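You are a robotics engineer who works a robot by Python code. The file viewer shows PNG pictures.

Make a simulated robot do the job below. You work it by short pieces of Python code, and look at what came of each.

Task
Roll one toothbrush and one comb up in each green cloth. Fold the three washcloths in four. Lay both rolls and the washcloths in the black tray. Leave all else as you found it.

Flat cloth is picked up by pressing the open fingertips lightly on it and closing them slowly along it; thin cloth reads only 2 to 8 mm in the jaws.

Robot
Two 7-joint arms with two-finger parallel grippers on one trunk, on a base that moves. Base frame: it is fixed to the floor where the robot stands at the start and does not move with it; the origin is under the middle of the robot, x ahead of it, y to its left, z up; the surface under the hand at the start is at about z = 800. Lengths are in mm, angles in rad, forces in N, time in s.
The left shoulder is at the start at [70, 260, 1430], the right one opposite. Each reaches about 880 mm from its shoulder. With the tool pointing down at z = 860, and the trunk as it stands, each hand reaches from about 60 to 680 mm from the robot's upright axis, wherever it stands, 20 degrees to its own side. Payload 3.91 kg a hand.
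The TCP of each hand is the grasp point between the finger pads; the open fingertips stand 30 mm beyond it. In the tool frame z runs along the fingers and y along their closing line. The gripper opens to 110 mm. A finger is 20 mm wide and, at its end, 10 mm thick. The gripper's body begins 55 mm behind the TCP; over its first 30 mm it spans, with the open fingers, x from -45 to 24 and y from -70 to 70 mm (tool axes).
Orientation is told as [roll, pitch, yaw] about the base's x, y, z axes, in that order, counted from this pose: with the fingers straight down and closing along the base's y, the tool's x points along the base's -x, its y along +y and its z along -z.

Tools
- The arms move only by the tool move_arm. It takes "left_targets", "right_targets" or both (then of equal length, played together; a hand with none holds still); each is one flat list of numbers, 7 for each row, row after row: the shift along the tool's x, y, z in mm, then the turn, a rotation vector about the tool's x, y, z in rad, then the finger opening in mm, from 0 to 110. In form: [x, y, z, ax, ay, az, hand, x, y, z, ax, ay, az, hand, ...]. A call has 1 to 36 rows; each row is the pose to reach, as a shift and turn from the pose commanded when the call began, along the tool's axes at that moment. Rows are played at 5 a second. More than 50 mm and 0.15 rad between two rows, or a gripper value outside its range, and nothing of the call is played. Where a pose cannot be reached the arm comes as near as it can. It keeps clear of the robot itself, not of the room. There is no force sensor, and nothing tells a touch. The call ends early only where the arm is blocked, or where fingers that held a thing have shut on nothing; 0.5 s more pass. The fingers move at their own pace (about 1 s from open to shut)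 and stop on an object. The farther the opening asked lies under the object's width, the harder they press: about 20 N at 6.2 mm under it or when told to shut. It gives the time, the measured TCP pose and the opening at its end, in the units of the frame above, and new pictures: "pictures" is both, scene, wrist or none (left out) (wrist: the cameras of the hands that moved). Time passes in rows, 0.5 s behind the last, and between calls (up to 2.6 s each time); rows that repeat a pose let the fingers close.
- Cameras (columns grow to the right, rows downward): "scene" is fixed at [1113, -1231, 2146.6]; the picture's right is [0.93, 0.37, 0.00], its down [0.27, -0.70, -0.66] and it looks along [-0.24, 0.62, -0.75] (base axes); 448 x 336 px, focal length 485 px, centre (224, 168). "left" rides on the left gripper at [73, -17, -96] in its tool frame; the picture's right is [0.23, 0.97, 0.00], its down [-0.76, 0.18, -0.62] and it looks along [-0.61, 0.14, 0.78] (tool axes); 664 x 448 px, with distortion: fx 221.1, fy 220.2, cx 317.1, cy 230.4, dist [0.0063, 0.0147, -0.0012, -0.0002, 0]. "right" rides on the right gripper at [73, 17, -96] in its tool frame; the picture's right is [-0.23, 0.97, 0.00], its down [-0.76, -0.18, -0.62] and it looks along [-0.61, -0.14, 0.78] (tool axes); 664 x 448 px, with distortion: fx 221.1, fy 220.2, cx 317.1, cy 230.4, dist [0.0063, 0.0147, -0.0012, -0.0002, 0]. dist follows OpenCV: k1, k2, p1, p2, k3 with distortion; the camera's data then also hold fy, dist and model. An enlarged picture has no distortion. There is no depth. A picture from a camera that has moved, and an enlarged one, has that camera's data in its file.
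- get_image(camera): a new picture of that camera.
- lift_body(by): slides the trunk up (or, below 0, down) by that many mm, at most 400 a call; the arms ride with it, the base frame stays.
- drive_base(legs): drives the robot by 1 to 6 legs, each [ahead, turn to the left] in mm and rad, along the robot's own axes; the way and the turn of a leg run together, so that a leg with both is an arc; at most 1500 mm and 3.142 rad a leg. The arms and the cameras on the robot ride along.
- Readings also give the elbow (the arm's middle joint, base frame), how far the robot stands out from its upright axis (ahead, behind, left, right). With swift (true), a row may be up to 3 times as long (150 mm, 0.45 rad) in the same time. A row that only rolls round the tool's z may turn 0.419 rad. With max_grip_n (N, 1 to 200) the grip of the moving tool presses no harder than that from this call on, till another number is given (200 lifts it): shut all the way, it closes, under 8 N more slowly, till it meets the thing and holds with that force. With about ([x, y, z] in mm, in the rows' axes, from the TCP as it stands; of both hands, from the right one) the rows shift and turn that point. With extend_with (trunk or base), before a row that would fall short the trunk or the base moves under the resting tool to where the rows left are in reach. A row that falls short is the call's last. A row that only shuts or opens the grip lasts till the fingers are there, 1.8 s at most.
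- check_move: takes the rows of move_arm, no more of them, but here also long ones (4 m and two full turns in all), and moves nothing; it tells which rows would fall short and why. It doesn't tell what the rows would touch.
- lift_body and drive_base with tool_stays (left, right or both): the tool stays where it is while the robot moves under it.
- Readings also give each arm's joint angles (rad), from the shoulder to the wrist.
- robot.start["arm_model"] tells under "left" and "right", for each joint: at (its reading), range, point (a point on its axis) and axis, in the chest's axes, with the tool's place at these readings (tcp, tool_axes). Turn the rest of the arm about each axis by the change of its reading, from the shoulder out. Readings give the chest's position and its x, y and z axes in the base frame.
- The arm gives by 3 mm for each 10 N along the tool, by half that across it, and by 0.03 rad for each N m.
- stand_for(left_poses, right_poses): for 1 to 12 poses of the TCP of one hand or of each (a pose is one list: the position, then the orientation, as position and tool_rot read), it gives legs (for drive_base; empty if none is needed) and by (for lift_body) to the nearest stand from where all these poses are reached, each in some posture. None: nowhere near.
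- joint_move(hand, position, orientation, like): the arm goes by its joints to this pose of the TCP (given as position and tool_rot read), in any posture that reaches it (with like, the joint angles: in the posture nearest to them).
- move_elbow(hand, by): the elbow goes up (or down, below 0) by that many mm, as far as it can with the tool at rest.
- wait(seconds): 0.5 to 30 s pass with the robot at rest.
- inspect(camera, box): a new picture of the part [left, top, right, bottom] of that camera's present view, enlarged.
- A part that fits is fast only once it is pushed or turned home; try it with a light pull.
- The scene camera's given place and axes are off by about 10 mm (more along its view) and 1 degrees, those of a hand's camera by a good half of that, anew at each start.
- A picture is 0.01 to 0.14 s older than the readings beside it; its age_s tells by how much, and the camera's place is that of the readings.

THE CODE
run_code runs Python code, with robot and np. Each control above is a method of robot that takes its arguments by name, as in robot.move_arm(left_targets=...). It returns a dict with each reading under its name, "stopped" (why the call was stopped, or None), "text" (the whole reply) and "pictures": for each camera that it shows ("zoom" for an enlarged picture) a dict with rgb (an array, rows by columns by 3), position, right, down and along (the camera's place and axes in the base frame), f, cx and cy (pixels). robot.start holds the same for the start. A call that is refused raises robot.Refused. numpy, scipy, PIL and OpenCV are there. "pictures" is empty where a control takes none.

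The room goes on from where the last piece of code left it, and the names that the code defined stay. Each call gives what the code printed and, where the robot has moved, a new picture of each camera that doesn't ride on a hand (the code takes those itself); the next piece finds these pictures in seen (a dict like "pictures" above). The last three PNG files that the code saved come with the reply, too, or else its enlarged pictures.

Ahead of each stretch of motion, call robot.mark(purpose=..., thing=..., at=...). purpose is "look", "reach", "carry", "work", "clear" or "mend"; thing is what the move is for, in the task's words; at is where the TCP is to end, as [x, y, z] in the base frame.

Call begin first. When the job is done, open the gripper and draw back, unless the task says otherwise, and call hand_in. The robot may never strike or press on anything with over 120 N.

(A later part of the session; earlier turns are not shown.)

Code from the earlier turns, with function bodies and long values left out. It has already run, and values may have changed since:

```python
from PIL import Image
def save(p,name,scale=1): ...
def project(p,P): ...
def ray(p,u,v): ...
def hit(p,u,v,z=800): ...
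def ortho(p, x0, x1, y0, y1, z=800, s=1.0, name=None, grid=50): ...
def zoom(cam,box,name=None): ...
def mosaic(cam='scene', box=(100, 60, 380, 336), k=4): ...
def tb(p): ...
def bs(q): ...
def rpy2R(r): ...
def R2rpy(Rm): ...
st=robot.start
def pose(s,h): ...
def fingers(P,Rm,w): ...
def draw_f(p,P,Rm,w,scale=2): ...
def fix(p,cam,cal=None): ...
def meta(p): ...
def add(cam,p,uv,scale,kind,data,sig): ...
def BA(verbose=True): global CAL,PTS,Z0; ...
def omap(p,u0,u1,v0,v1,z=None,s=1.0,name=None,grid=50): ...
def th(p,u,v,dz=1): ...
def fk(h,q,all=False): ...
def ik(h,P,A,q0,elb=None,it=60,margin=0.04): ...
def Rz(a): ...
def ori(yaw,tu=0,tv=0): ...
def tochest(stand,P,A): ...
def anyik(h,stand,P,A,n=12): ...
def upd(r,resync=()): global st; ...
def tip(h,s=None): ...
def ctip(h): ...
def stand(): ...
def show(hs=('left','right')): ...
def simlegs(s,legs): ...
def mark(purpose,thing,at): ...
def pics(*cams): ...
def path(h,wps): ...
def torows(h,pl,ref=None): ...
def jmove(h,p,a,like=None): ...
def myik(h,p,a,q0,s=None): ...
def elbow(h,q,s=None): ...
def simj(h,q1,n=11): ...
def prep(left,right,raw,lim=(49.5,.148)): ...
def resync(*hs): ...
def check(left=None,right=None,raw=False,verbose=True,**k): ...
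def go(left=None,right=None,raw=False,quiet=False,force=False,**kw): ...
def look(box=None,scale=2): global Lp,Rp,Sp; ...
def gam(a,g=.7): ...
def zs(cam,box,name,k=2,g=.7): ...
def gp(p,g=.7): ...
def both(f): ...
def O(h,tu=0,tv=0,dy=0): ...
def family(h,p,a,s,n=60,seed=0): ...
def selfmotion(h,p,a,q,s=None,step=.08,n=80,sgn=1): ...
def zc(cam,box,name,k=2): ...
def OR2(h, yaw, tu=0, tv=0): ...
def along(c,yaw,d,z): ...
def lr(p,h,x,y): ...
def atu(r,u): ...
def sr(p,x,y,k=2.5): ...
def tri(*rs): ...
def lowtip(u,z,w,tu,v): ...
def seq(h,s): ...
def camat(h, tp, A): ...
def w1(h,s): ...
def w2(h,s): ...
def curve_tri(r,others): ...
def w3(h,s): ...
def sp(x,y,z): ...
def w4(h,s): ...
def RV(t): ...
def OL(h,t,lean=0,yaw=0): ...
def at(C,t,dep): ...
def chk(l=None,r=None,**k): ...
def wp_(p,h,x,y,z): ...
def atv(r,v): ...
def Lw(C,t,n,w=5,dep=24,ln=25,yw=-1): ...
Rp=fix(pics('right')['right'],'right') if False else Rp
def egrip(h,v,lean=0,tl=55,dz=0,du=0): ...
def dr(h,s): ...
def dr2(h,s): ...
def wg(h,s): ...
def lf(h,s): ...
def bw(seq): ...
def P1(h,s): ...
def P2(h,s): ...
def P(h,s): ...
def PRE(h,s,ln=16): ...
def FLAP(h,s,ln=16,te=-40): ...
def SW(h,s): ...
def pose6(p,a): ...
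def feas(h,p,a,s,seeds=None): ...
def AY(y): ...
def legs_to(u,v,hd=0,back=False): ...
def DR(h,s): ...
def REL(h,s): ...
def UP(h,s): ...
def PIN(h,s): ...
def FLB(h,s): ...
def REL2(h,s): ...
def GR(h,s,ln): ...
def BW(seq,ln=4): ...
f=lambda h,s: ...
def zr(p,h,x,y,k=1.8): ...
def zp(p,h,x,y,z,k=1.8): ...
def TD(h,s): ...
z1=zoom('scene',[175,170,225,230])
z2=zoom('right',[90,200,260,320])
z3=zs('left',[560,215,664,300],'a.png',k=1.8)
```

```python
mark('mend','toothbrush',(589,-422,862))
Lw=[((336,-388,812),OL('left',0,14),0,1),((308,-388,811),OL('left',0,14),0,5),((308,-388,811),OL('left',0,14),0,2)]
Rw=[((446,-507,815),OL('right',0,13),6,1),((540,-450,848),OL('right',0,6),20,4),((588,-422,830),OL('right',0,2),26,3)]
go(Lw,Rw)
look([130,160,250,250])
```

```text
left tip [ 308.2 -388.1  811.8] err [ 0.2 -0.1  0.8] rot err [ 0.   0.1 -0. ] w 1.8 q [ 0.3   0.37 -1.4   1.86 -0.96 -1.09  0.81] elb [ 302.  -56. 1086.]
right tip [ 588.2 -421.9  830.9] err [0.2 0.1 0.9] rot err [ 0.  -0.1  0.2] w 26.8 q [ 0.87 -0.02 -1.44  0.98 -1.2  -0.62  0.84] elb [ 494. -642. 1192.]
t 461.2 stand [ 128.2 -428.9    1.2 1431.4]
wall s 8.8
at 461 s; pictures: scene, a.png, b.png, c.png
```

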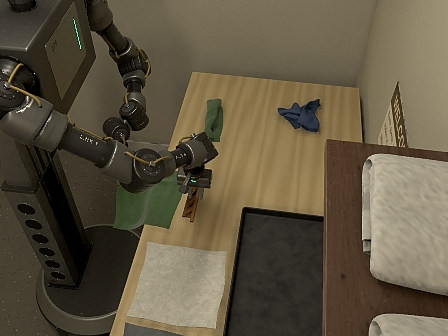

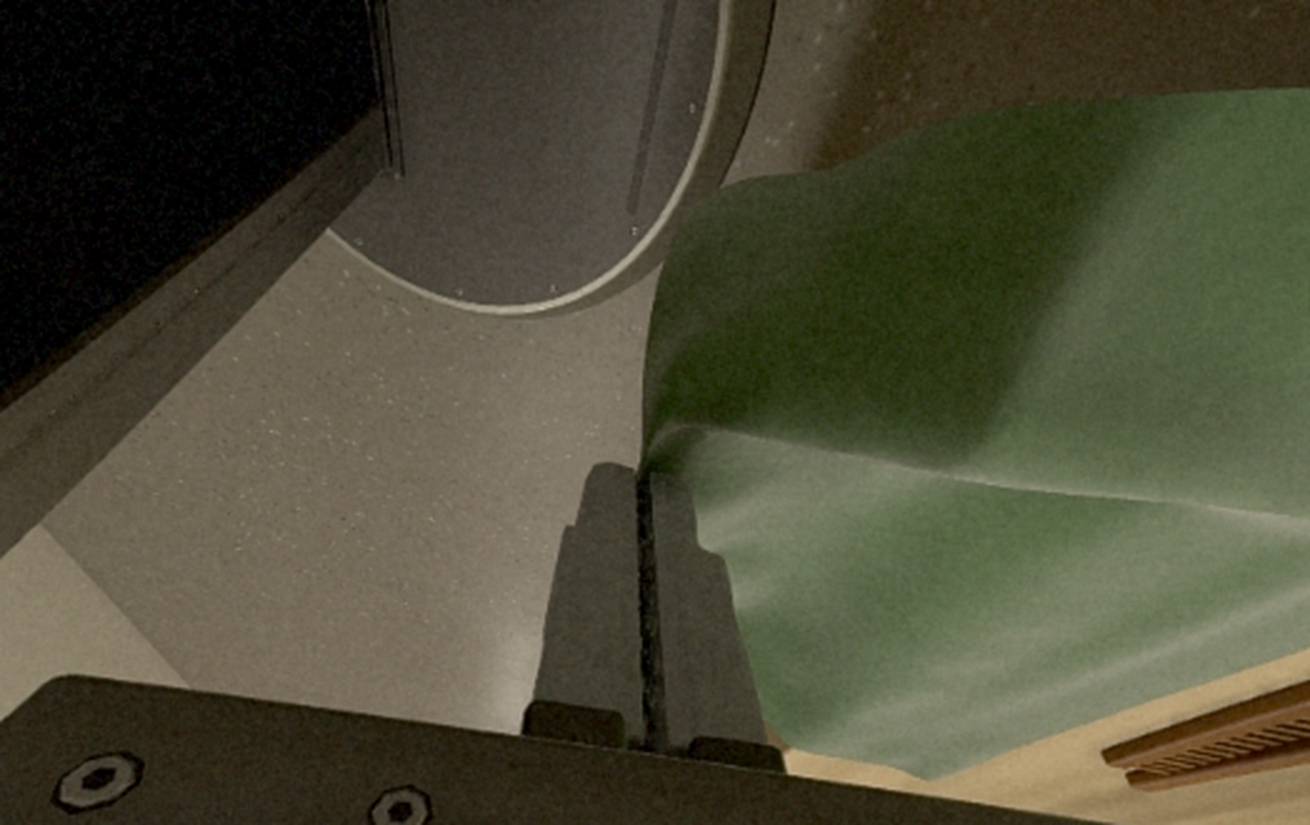

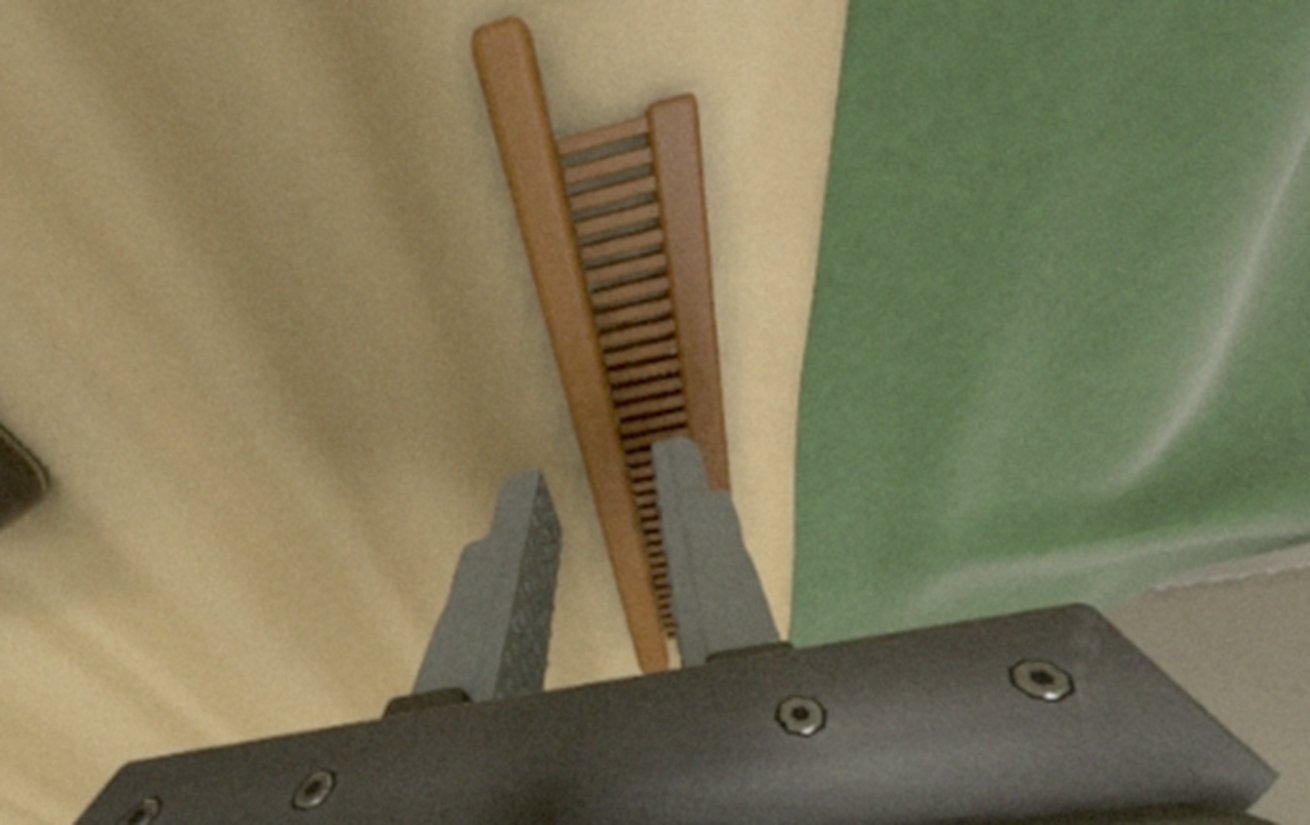

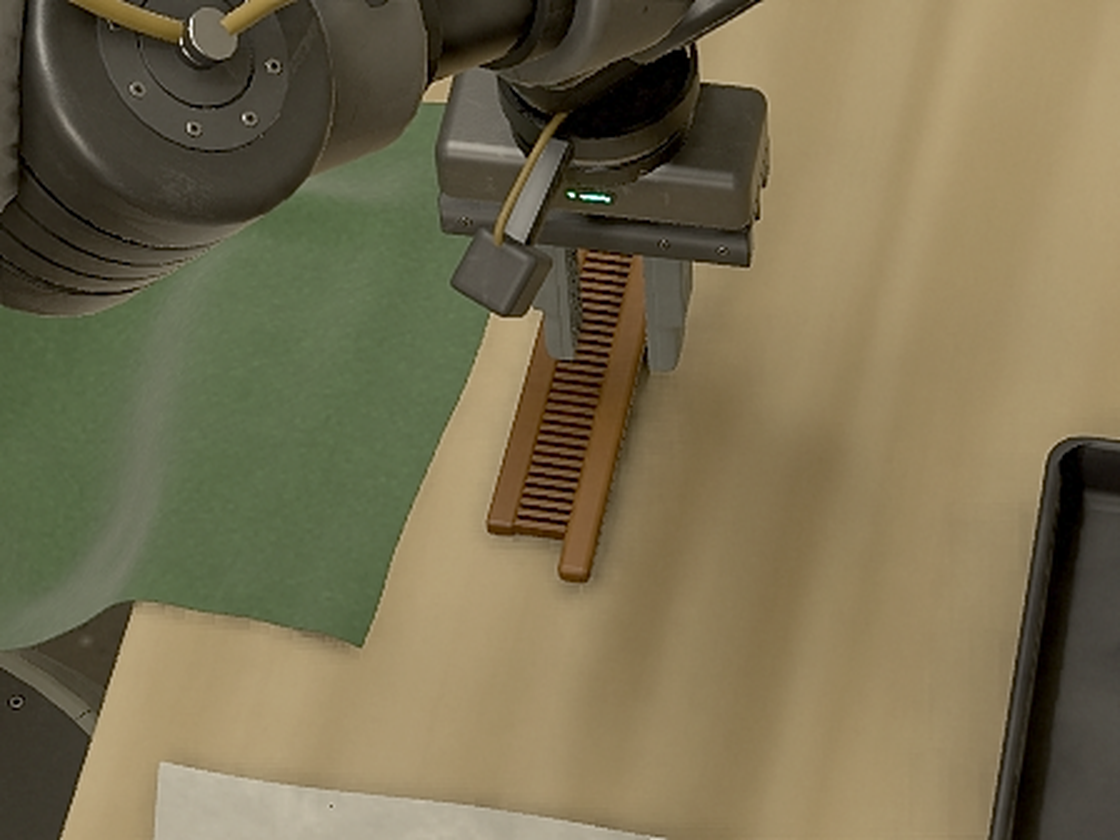

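```python
for nm,(x,y,z) in dict(br_f=(473,42,806),br_r=(526,25,806),br_mf=(573,410,811),br_mr=(618,410,811),br_lf=(641,668,816),br_lr=(668,668,816),
   cb_rr=(694,97,804.5),cb_sp=(650,108,804.5),cb_mr=(720,400,804.5),cb_m2=(728,485,804.5),cb_t=(558,142,803.5),cb_l=(672,638,803.5),
   cl1=(848,5,801),cl2=(820,250,801),cl3=(797,450,801),cl4=(790,635,801)).items():
    print(nm,wp_(Rp,'right',x,y,z))
for nm,(x,y,z) in dict(c_fr=(362,646,801),c1=(400,540,801),c2=(470,370,801),c3=(490,318,801),rim=(134,601,801),cb=(488,526,804.5)).items(): print(nm,sp(x,y,z))
```

```text
br_f [ 592.3 -508.   806. ]
br_r [ 581.7 -507.9  806. ]
br_mf [ 593.2 -436.   811. ]
br_mr [ 581.4 -433.1  811. ]
br_lf [ 595.5 -333.7  816. ]
br_lr [ 585.6 -331.1  816. ]
cb_rr [ 552.  -491.   804.5]
cb_sp [ 561.  -491.4  804.5]
cb_mr [ 553.5 -426.6  804.5]
cb_m2 [ 554.1 -398.7  804.5]
cb_t [ 581.  -490.5  803.5]
cb_l [ 582.4 -333.8  803.5]
cl1 [ 521.2 -496.6  801. ]
cl2 [ 525.6 -456.6  801. ]
cl3 [ 532.  -403.7  801. ]
cl4 [ 536.4 -321.3  801. ]
c_fr [ 518.1 -549.3  801. ]
c1 [ 521.7 -501.4  801. ]
c2 [ 531.1 -419.9  801. ]
c3 [ 533.5 -394.   801. ]
rim [ 432.2 -542.3  801. ]
cb [ 553.  -492.8  804.5]
at 461 s; pictures: none, as the robot has not moved
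```

```python
A=OL('right',0,2)
mark('mend','toothbrush',(588,-416,835))
go(None,[((588,-417,812),A,24,2),((588,-416,805.0),A,22,2),((588,-416,805.0),A,6,4),((588,-416,805.0),A,6,1)],max_grip_n=10)
look([130,160,250,250])
```

```text
right tip [ 588.  -415.3  808.2] err [0.  0.7 3.2] rot err [-0.2  0.1 -0. ] w 11.4 q [ 0.85 -0.07 -1.46  0.85 -1.12 -0.59  0.75] elb [ 487. -624. 1187.]
t 463.4 stand [ 127.4 -429.4    1.2 1431.4]
wall s 6.4
at 463 s; pictures: scene, a.png, b.png, c.png
```

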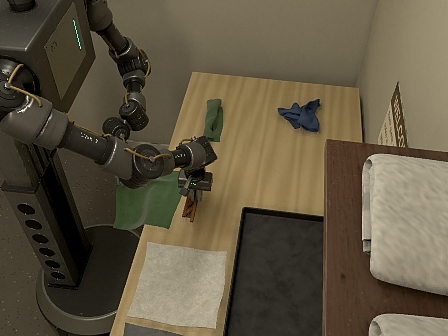

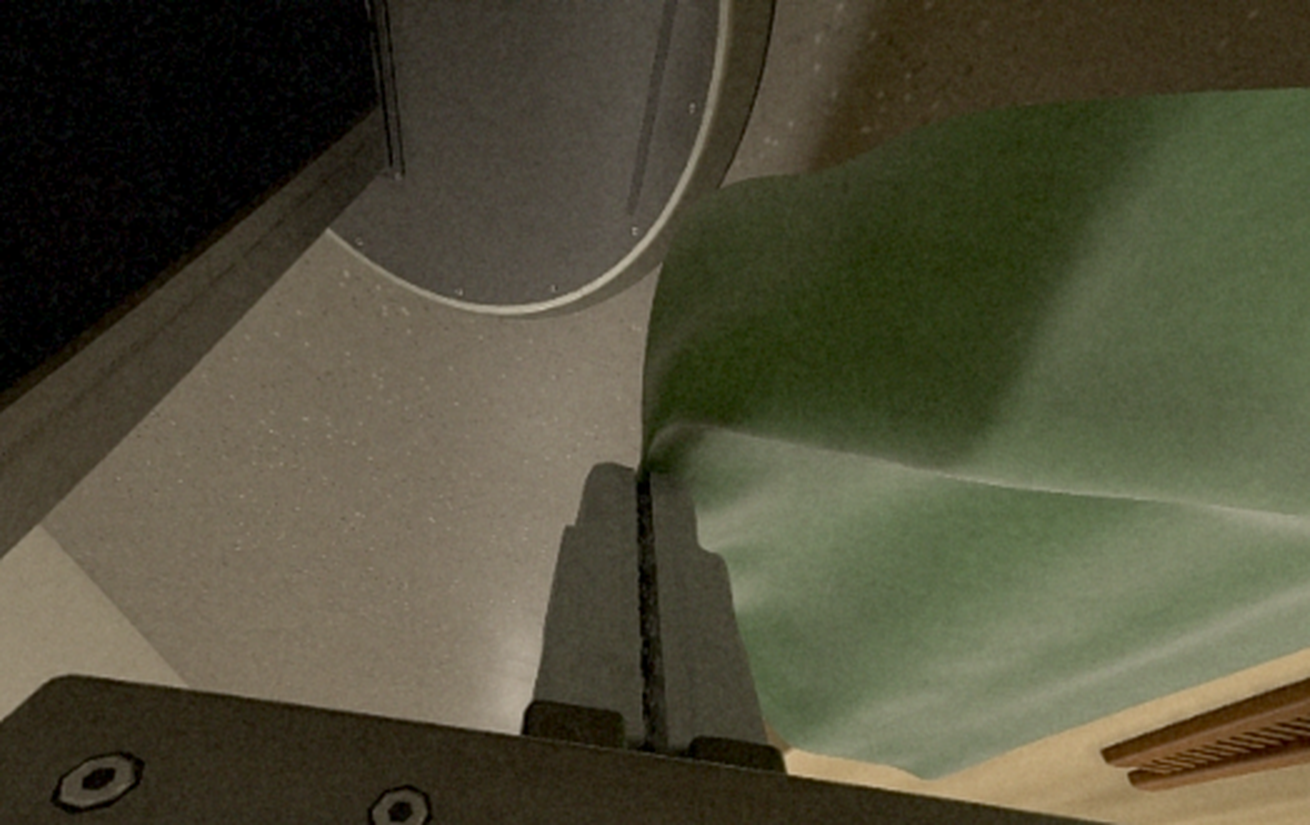

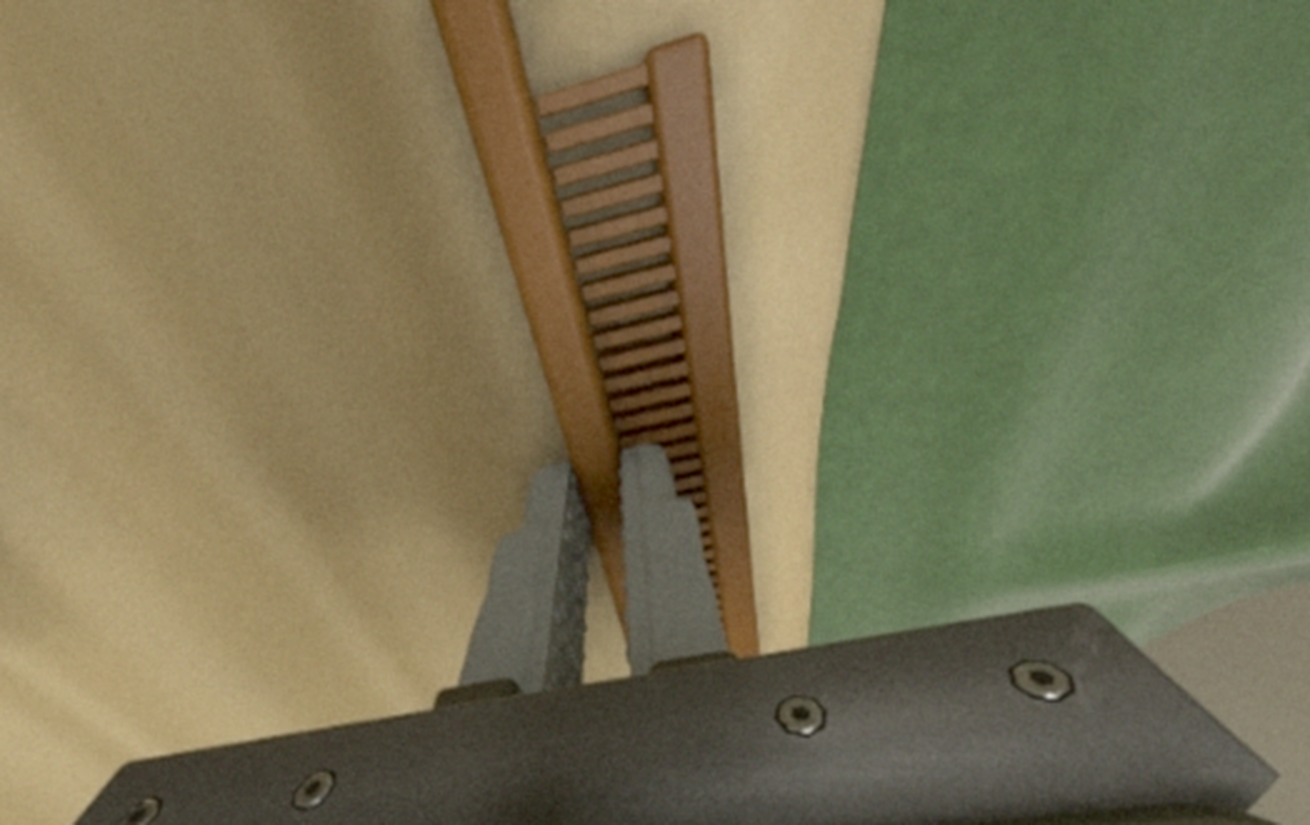

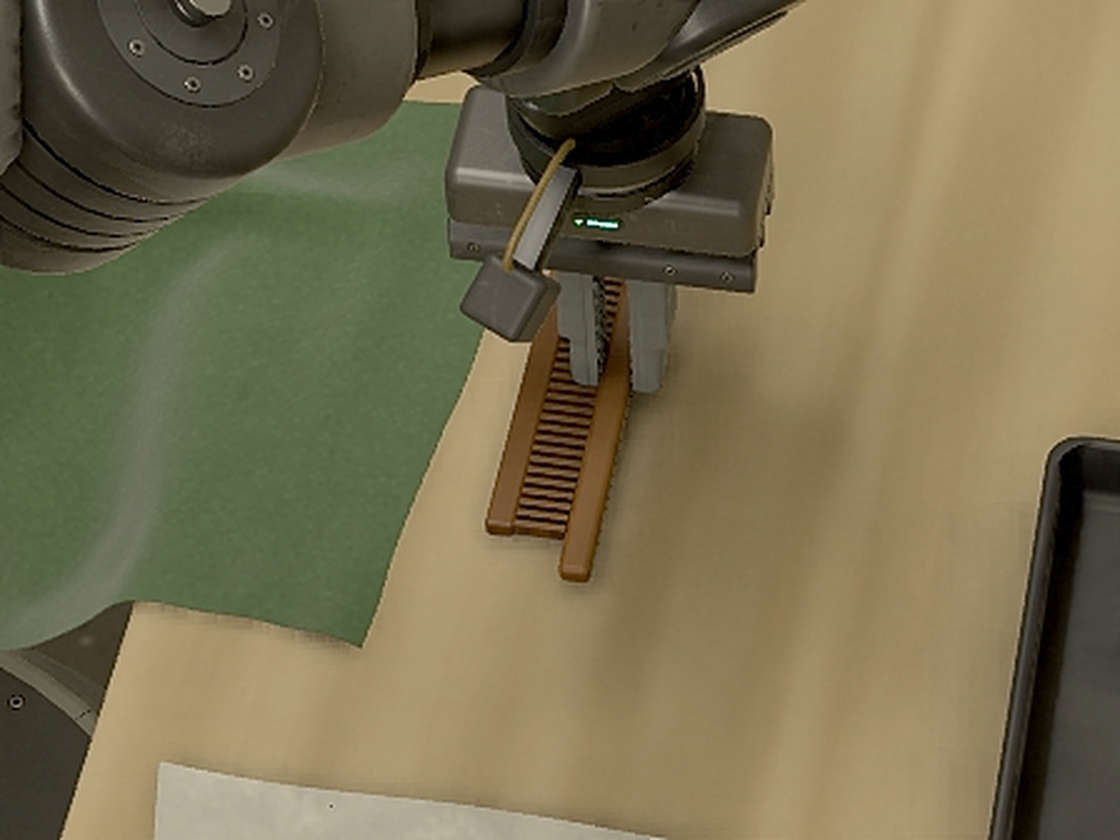

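```python
mark('mend','toothbrush',(568,-411,845))
go(None,[((588,-416,812),A,6,1),((584,-415,819),A,6,2),((570,-411,819),A,6,2),((568.5,-411,814.8),A,6,2),((568.5,-411,814.8),A,20,2),((568.3,-412,813),A,38,2)])
look([130,160,250,250])
```

```text
right tip [ 568.  -411.9  814.1] err [-0.3  0.1  1.1] rot err [-0.2  0.1 -0. ] w 38.5 q [ 0.83 -0.05 -1.45  0.96 -1.17 -0.65  0.84] elb [ 483. -634. 1180.]
t 466.0 stand [ 128.1 -429.5    1.2 1431.4]
wall s 7.1
at 466 s; pictures: scene, a.png, b.png, c.png
```

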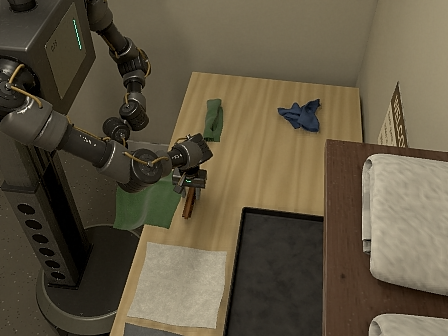

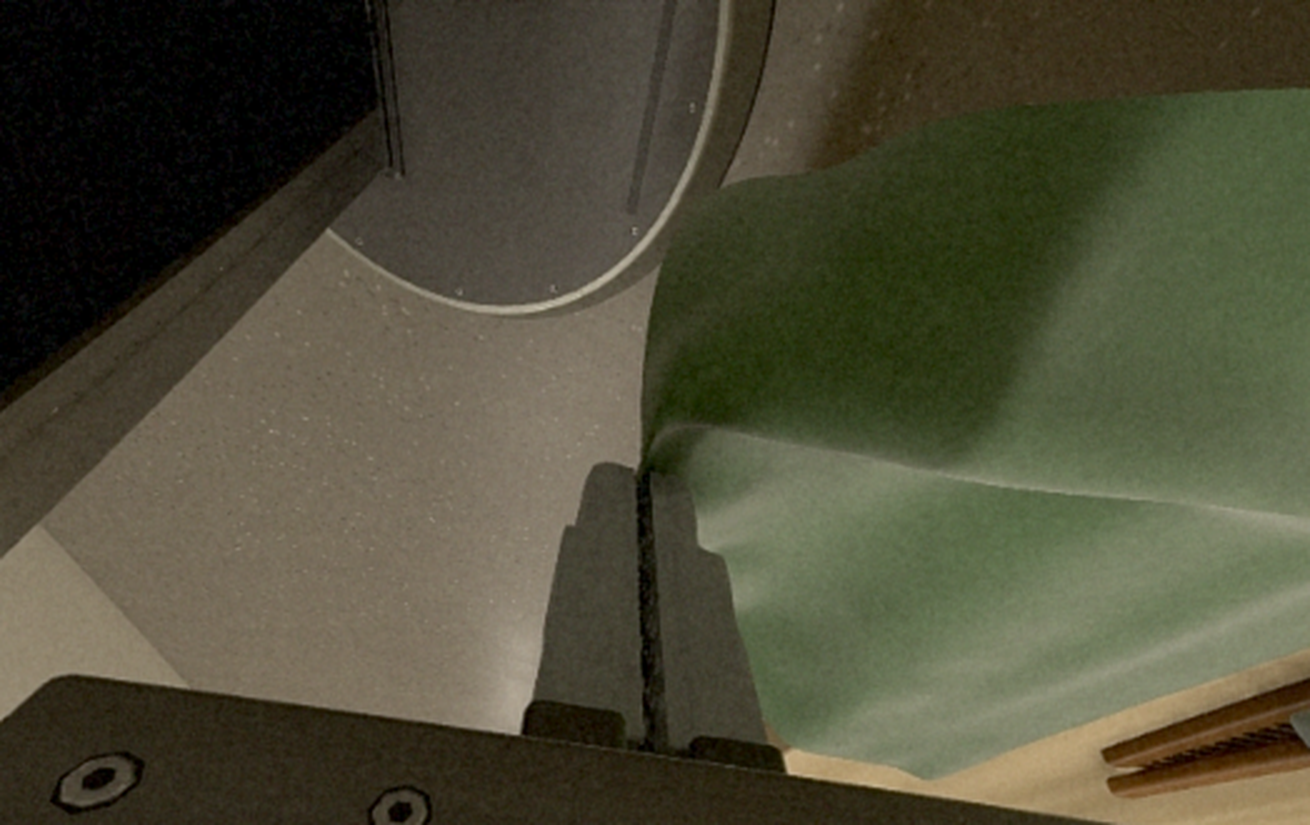

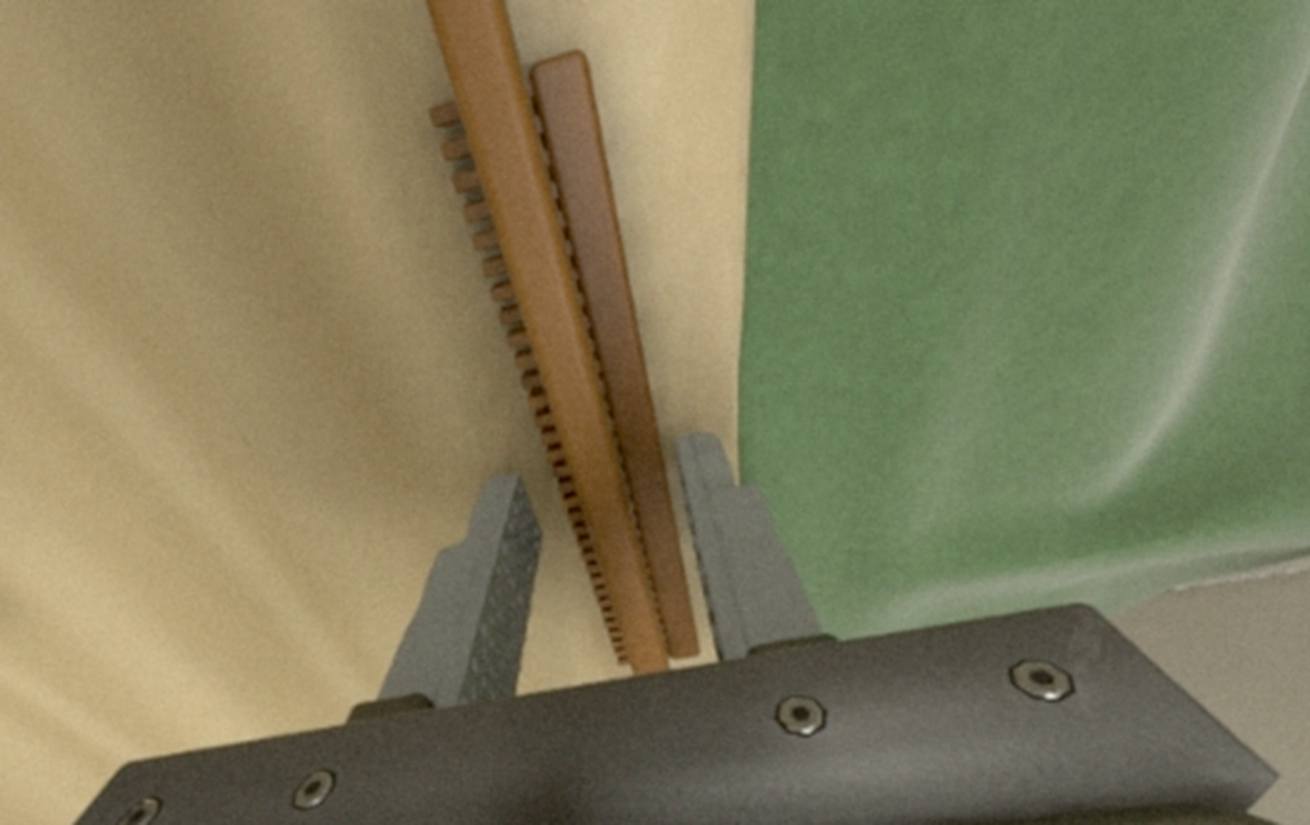

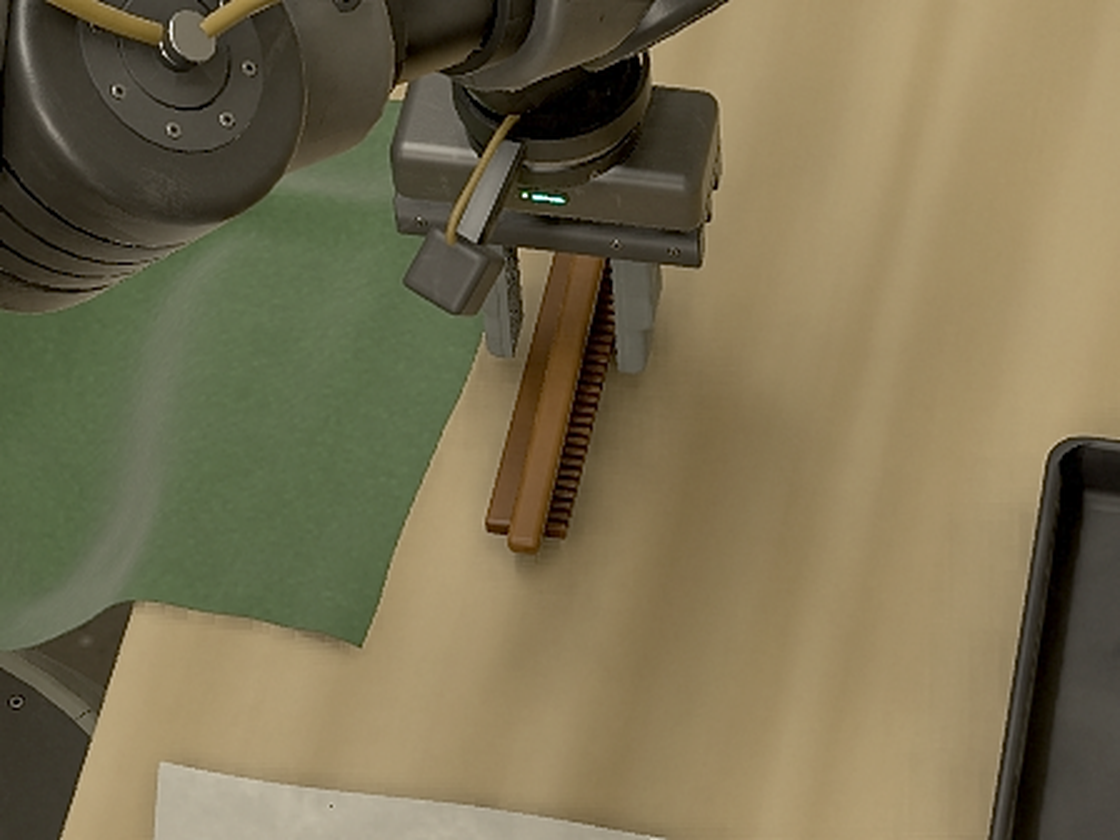

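```python
mark('mend','comb',(494,-420,833))
go(None,[((568,-413,801.6),A,38,2),((568,-413,801.6),A,25,3),((568,-413,801.6),A,25,1)],max_grip_n=9)
if st['right_opening'] if 'right_opening' in st else True: pass
print([k for k in st.keys()])
```

```text
right tip [ 568.1 -413.1  802. ] err [ 0.1 -0.1  0.4] rot err [0.  0.1 0. ] w 29.4 q [ 0.82 -0.05 -1.47  0.92 -1.12 -0.63  0.79] elb [ 479. -632. 1177.]
t 468.1 stand [ 127.9 -429.4    1.2 1431.4]
wall s 4.7
['stopped', 'text', 'time', 'left_position', 'left_tool_rot', 'left_gripper_width', 'left_joint angles', 'left_elbow', 'right_position', 'right_tool_rot', 'right_gripper_width', 'right_joint angles', 'right_elbow', "right joints allow a turn about the tool's z of", 'trunk travel left (down, up)', 'robot x, y, heading', 'stands out', 'chest position', 'chest axes', 'pictures']
at 468 s; pictures: scene
```

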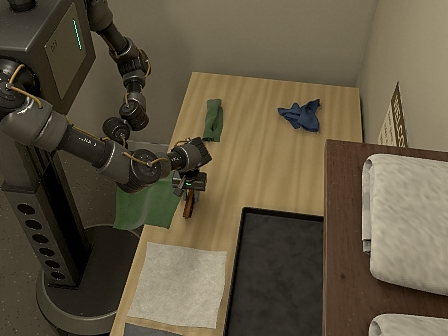

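```python
go(None,[((568,-413,806),A,25,1),((560,-414,813),A,25,1),((504,-419,813),A,25,4),((495,-420,807),A,25,2),((495,-420,803.6),A,25,1),((495,-420,803.6),A,36,2),((495,-420,799.6),A,36,2)])
look([130,160,250,250])
```

```text
right tip [ 495.3 -419.9  801.6] err [0.3 0.1 2. ] rot err [-0.1  0.  -0. ] w 35.4 q [ 0.72  0.03 -1.47  1.22 -1.21 -0.79  1.  ] elb [ 454. -663. 1148.]
t 471.2 stand [ 127.5 -429.3    1.2 1431.5]
wall s 10.6
at 471 s; pictures: scene, a.png, b.png, c.png
```

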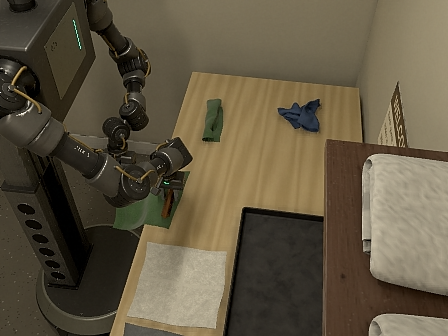

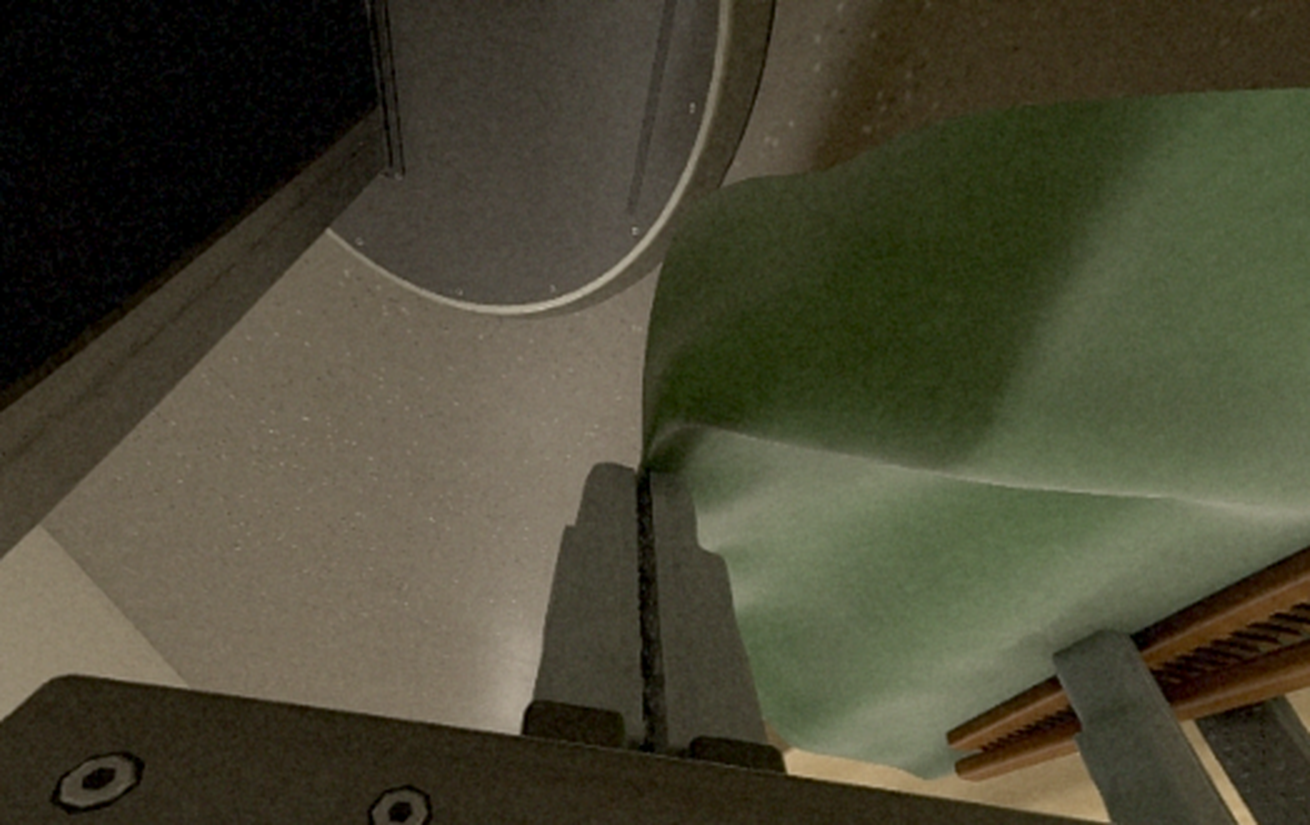

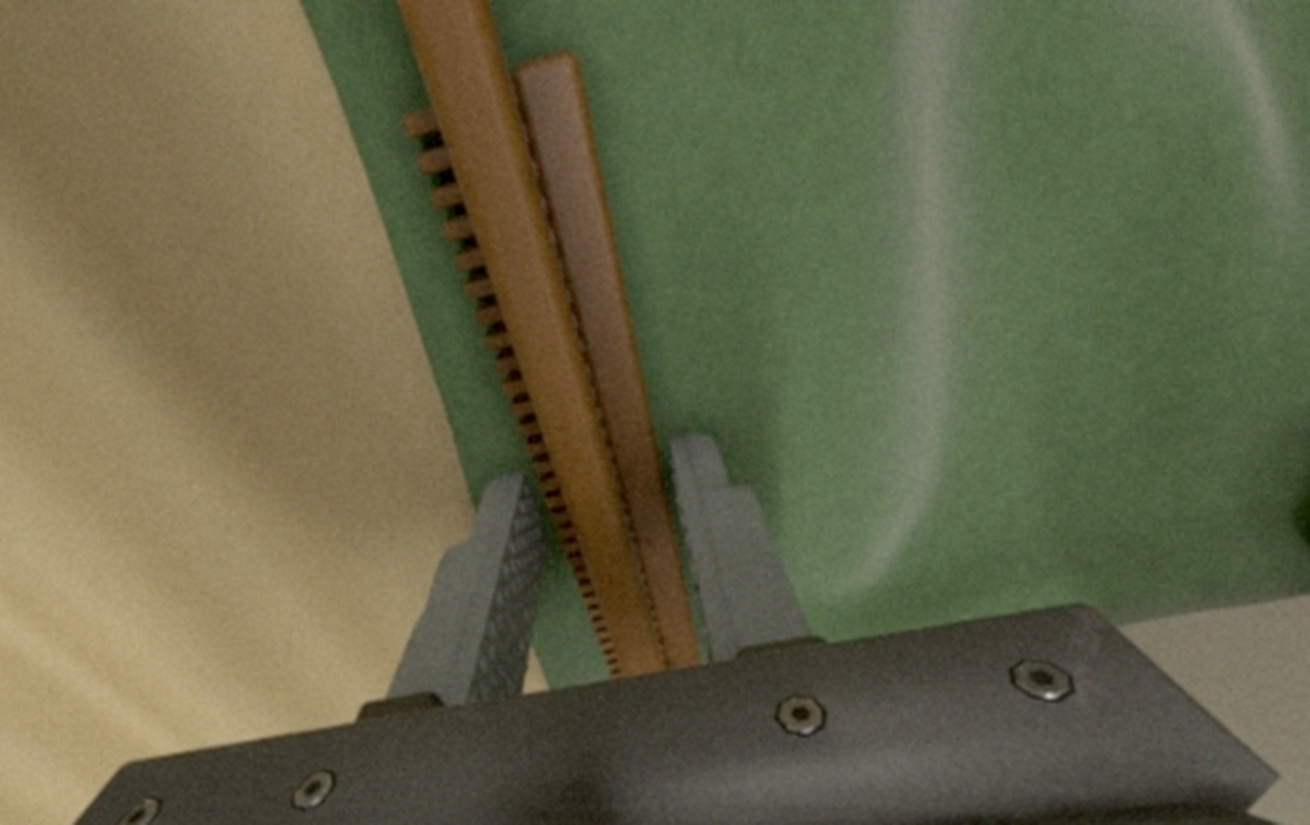

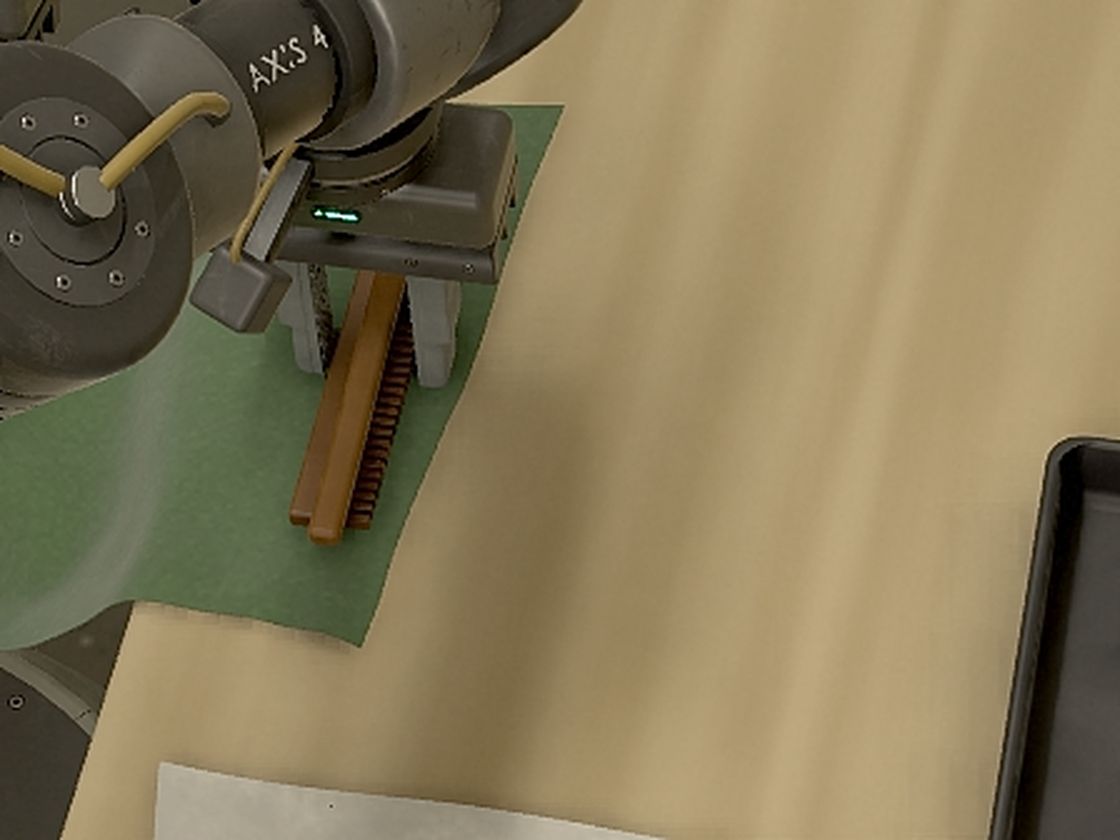

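```python
mark('mend','green cloth',(600,-420,830))
Lw=[((313,-388,811),OL('left',3,14),0,1),((360,-388,809),OL('left',24,15),0,4),((404,-388,806),OL('left',45,16),0,4)]
Rw=[((500,-420,799.7),OL('right',0,2),36,1),((550,-420,799.7),OL('right',0,2,2),36,4),((600,-420,799.7),OL('right',0,2,3.5),36,4)]
go(Lw,Rw)
look([130,160,250,250])
```

```text
left tip [ 403.4 -388.   806.8] err [-0.6  0.   0.8] rot err [-0.2  0.   0.2] w 1.8 q [ 0.49  0.14 -2.52  1.53  1.46 -1.05 -0.53] elb [ 349. -130. 1087.]
right tip [ 599.6 -419.9  801.6] err [-0.4  0.1  1.9] rot err [-0.1 -0.3  0.1] w 35.4 q [ 0.86 -0.09 -1.48  0.78 -1.08 -0.56  0.64] elb [ 488. -619. 1189.]
t 473.7 stand [ 127.6 -429.7    1.2 1430.9]
wall s 10.5
at 474 s; pictures: scene, a.png, b.png, c.png
```

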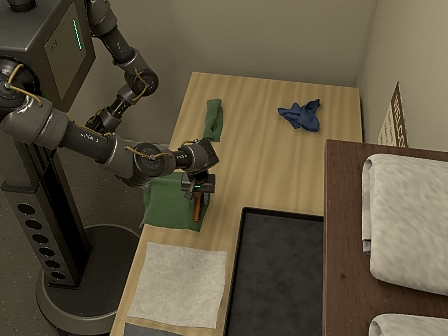

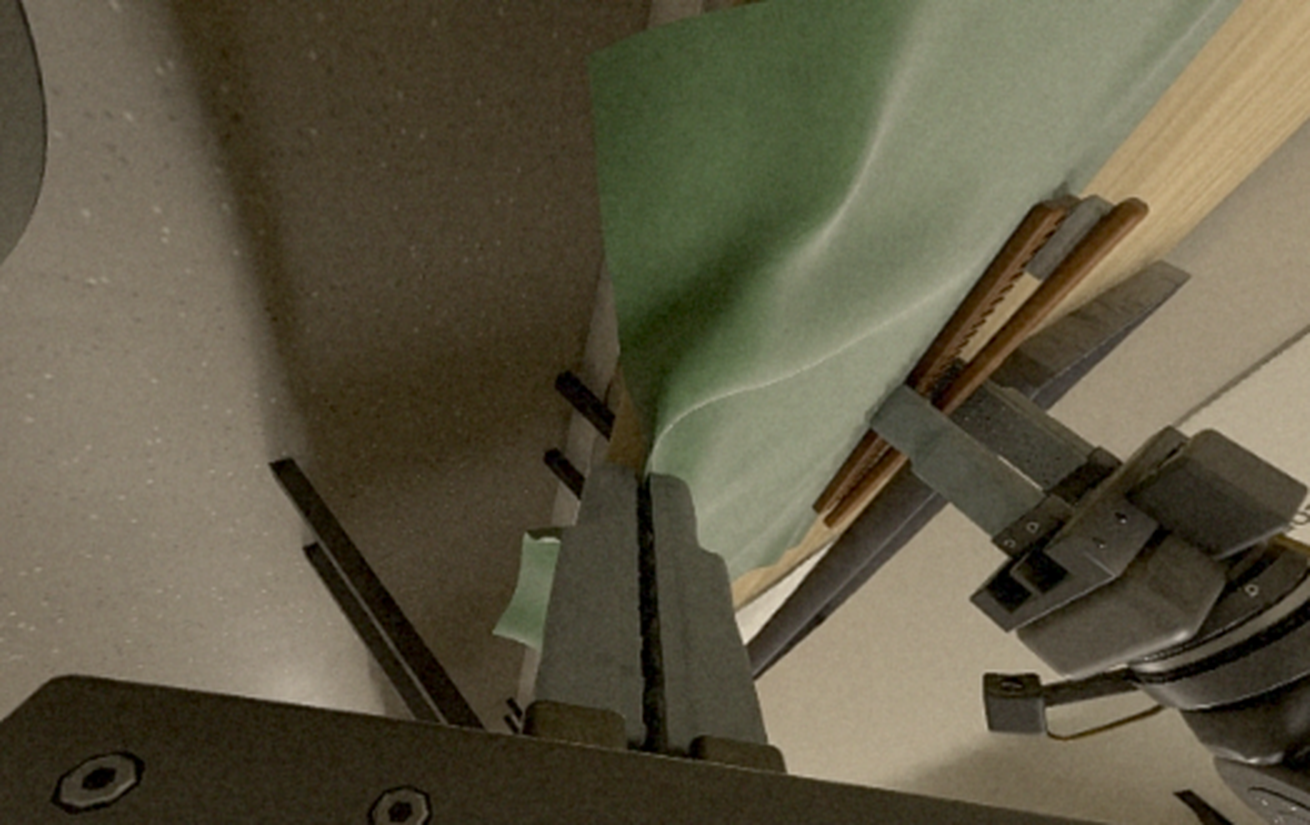

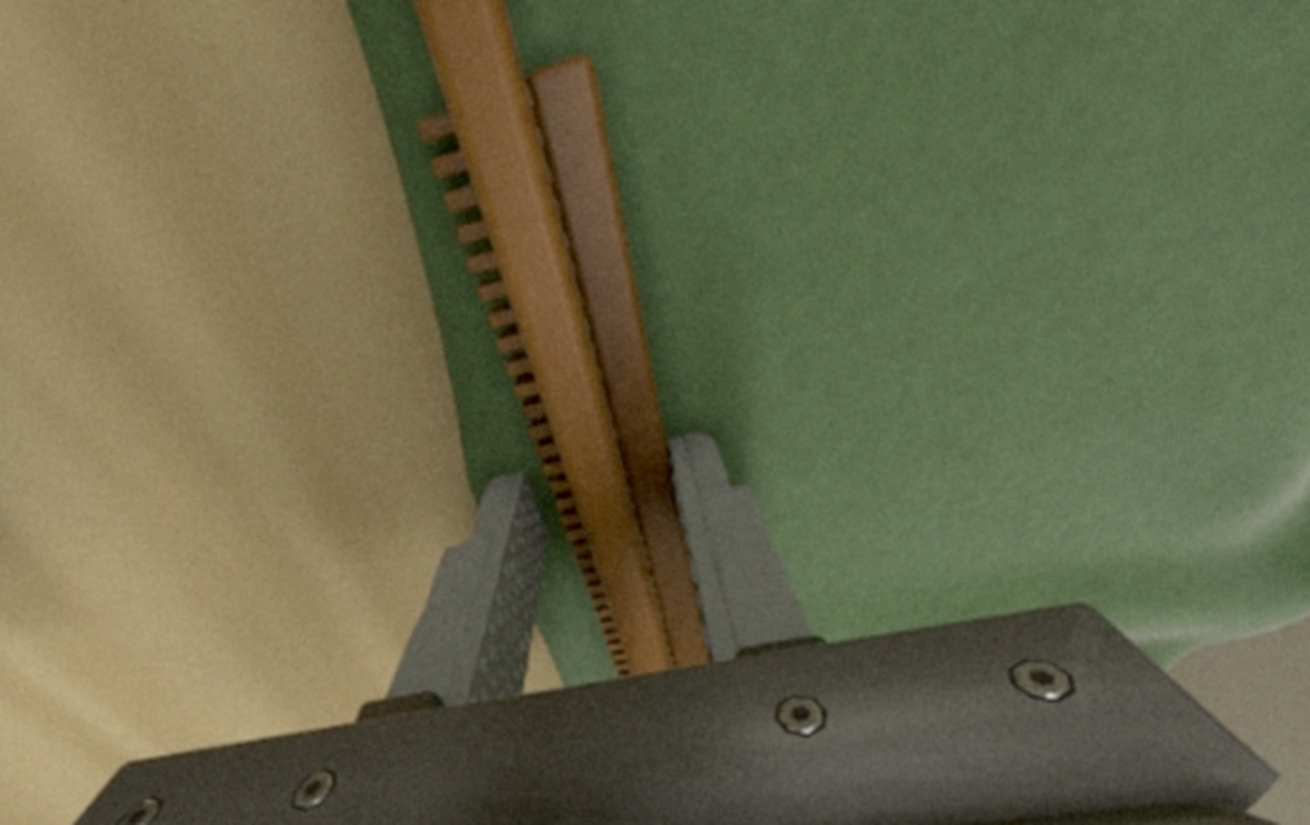

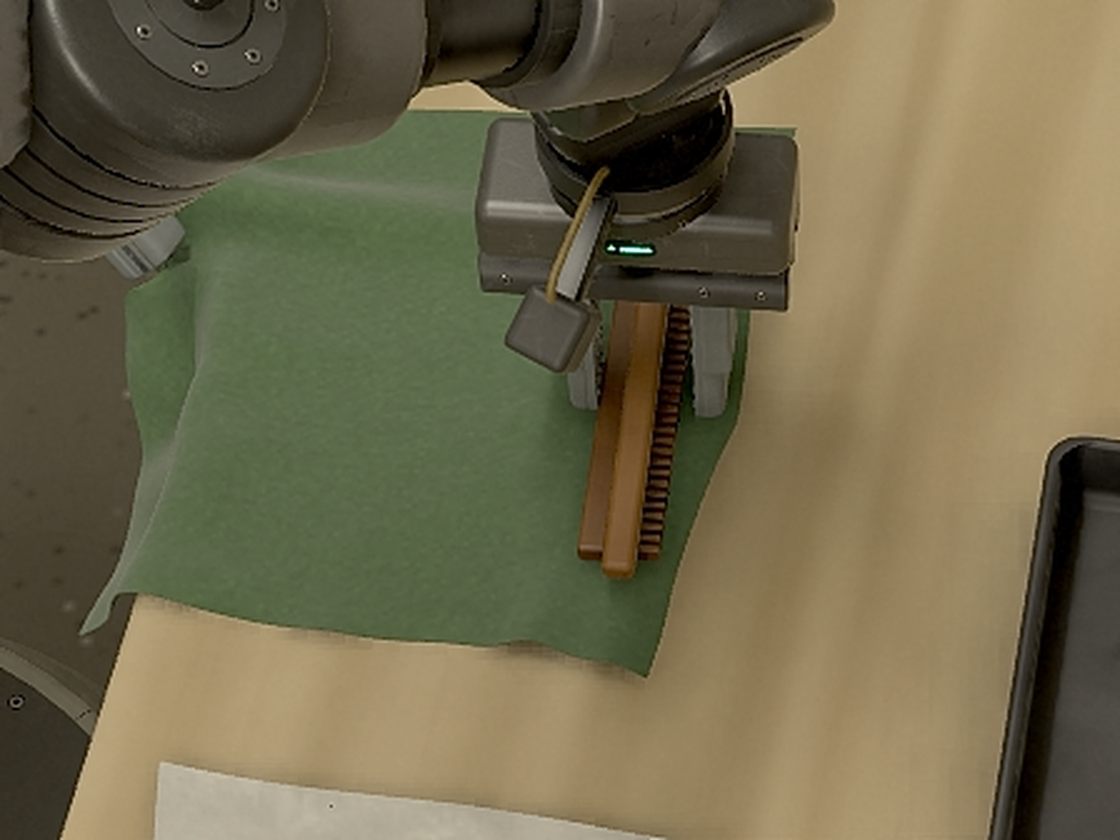

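```python
for nm,(x,y,z) in dict(fr=(649,677,801),fl=(797,129,801),fm=(740,415,801),r1=(520,645,801),r2=(350,636,801),r3=(140,594,801),l1=(420,112,801),l2=(560,116,801)).items(): print(nm,sp(x,y,z))
# near corners
print('nl tri?', [wp_(Lp,'left',588,58,z) for z in (760,770,780,790)])
print('nr', [sp(80,636,z) for z in (750,760,770,780)])
print(tri(sr(Sp,80,636),lr(Lp,'left',495,634)))
```

```text
fr [ 622.5 -547.2  801. ]
fl [ 634.7 -281.6  801. ]
fm [ 635.5 -425.8  801. ]
r1 [ 574.2 -540.5  801. ]
r2 [ 512.9 -545.7  801. ]
r3 [ 433.6 -539.   801. ]
l1 [ 485.2 -295.2  801. ]
l2 [ 540.6 -288.9  801. ]
nl tri? [array([ 411.2, -319. ,  760. ]), array([ 402.5, -316.1,  770. ]), array([ 393.7, -313.2,  780. ]), array([ 385. , -310.3,  790. ])]
nr [array([ 401.6, -526.5,  750. ]), array([ 404.6, -533.1,  760. ]), array([ 407.6, -539.7,  770. ]), array([ 410.6, -546.3,  780. ])]
(array([ 403.9, -530.3,  755.9]), [0.6, 0.6])
at 474 s; pictures: none, as the robot has not moved
```

```python
mark('mend','green cloth',(635,-420,830))
Lw=[((403,-388,807),OL('left',45,16),16,2),((388,-386,818),OL('left',47,16),22,2),((388,-350,822),OL('left',52,16),36,2),((392,-320,816),OL('left',55,16),46,2)]
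Rw=[((600,-420,799.7),OL('right',0,2,3.5),36,2),((612,-420.5,799.7),OL('right',0,2,4.5),36,2),((627,-421,799.7),OL('right',0,2,5.5),36,2),((635,-421,799.7),OL('right',0,2,6),36,2)]
go(Lw,Rw)
look([130,160,250,250])
```

```text
left tip [ 392.1 -321.   816.3] err [ 0.1 -1.   0.3] rot err [ 0.1 -0.1  0.1] w 45.8 q [ 0.16  0.42 -2.02  1.56  1.36 -0.52 -0.86] elb [ 233.  -39. 1076.]
right tip [ 634.7 -421.   801.5] err [-0.3 -0.   1.8] rot err [-0.2 -0.1 -0.2] w 35.4 q [ 0.91 -0.19 -1.5   0.49 -1.03 -0.42  0.44] elb [ 492. -581. 1209.]
t 476.7 stand [ 127.4 -429.2    1.2 1431. ]
wall s 11.4
at 477 s; pictures: scene, a.png, b.png, c.png
```

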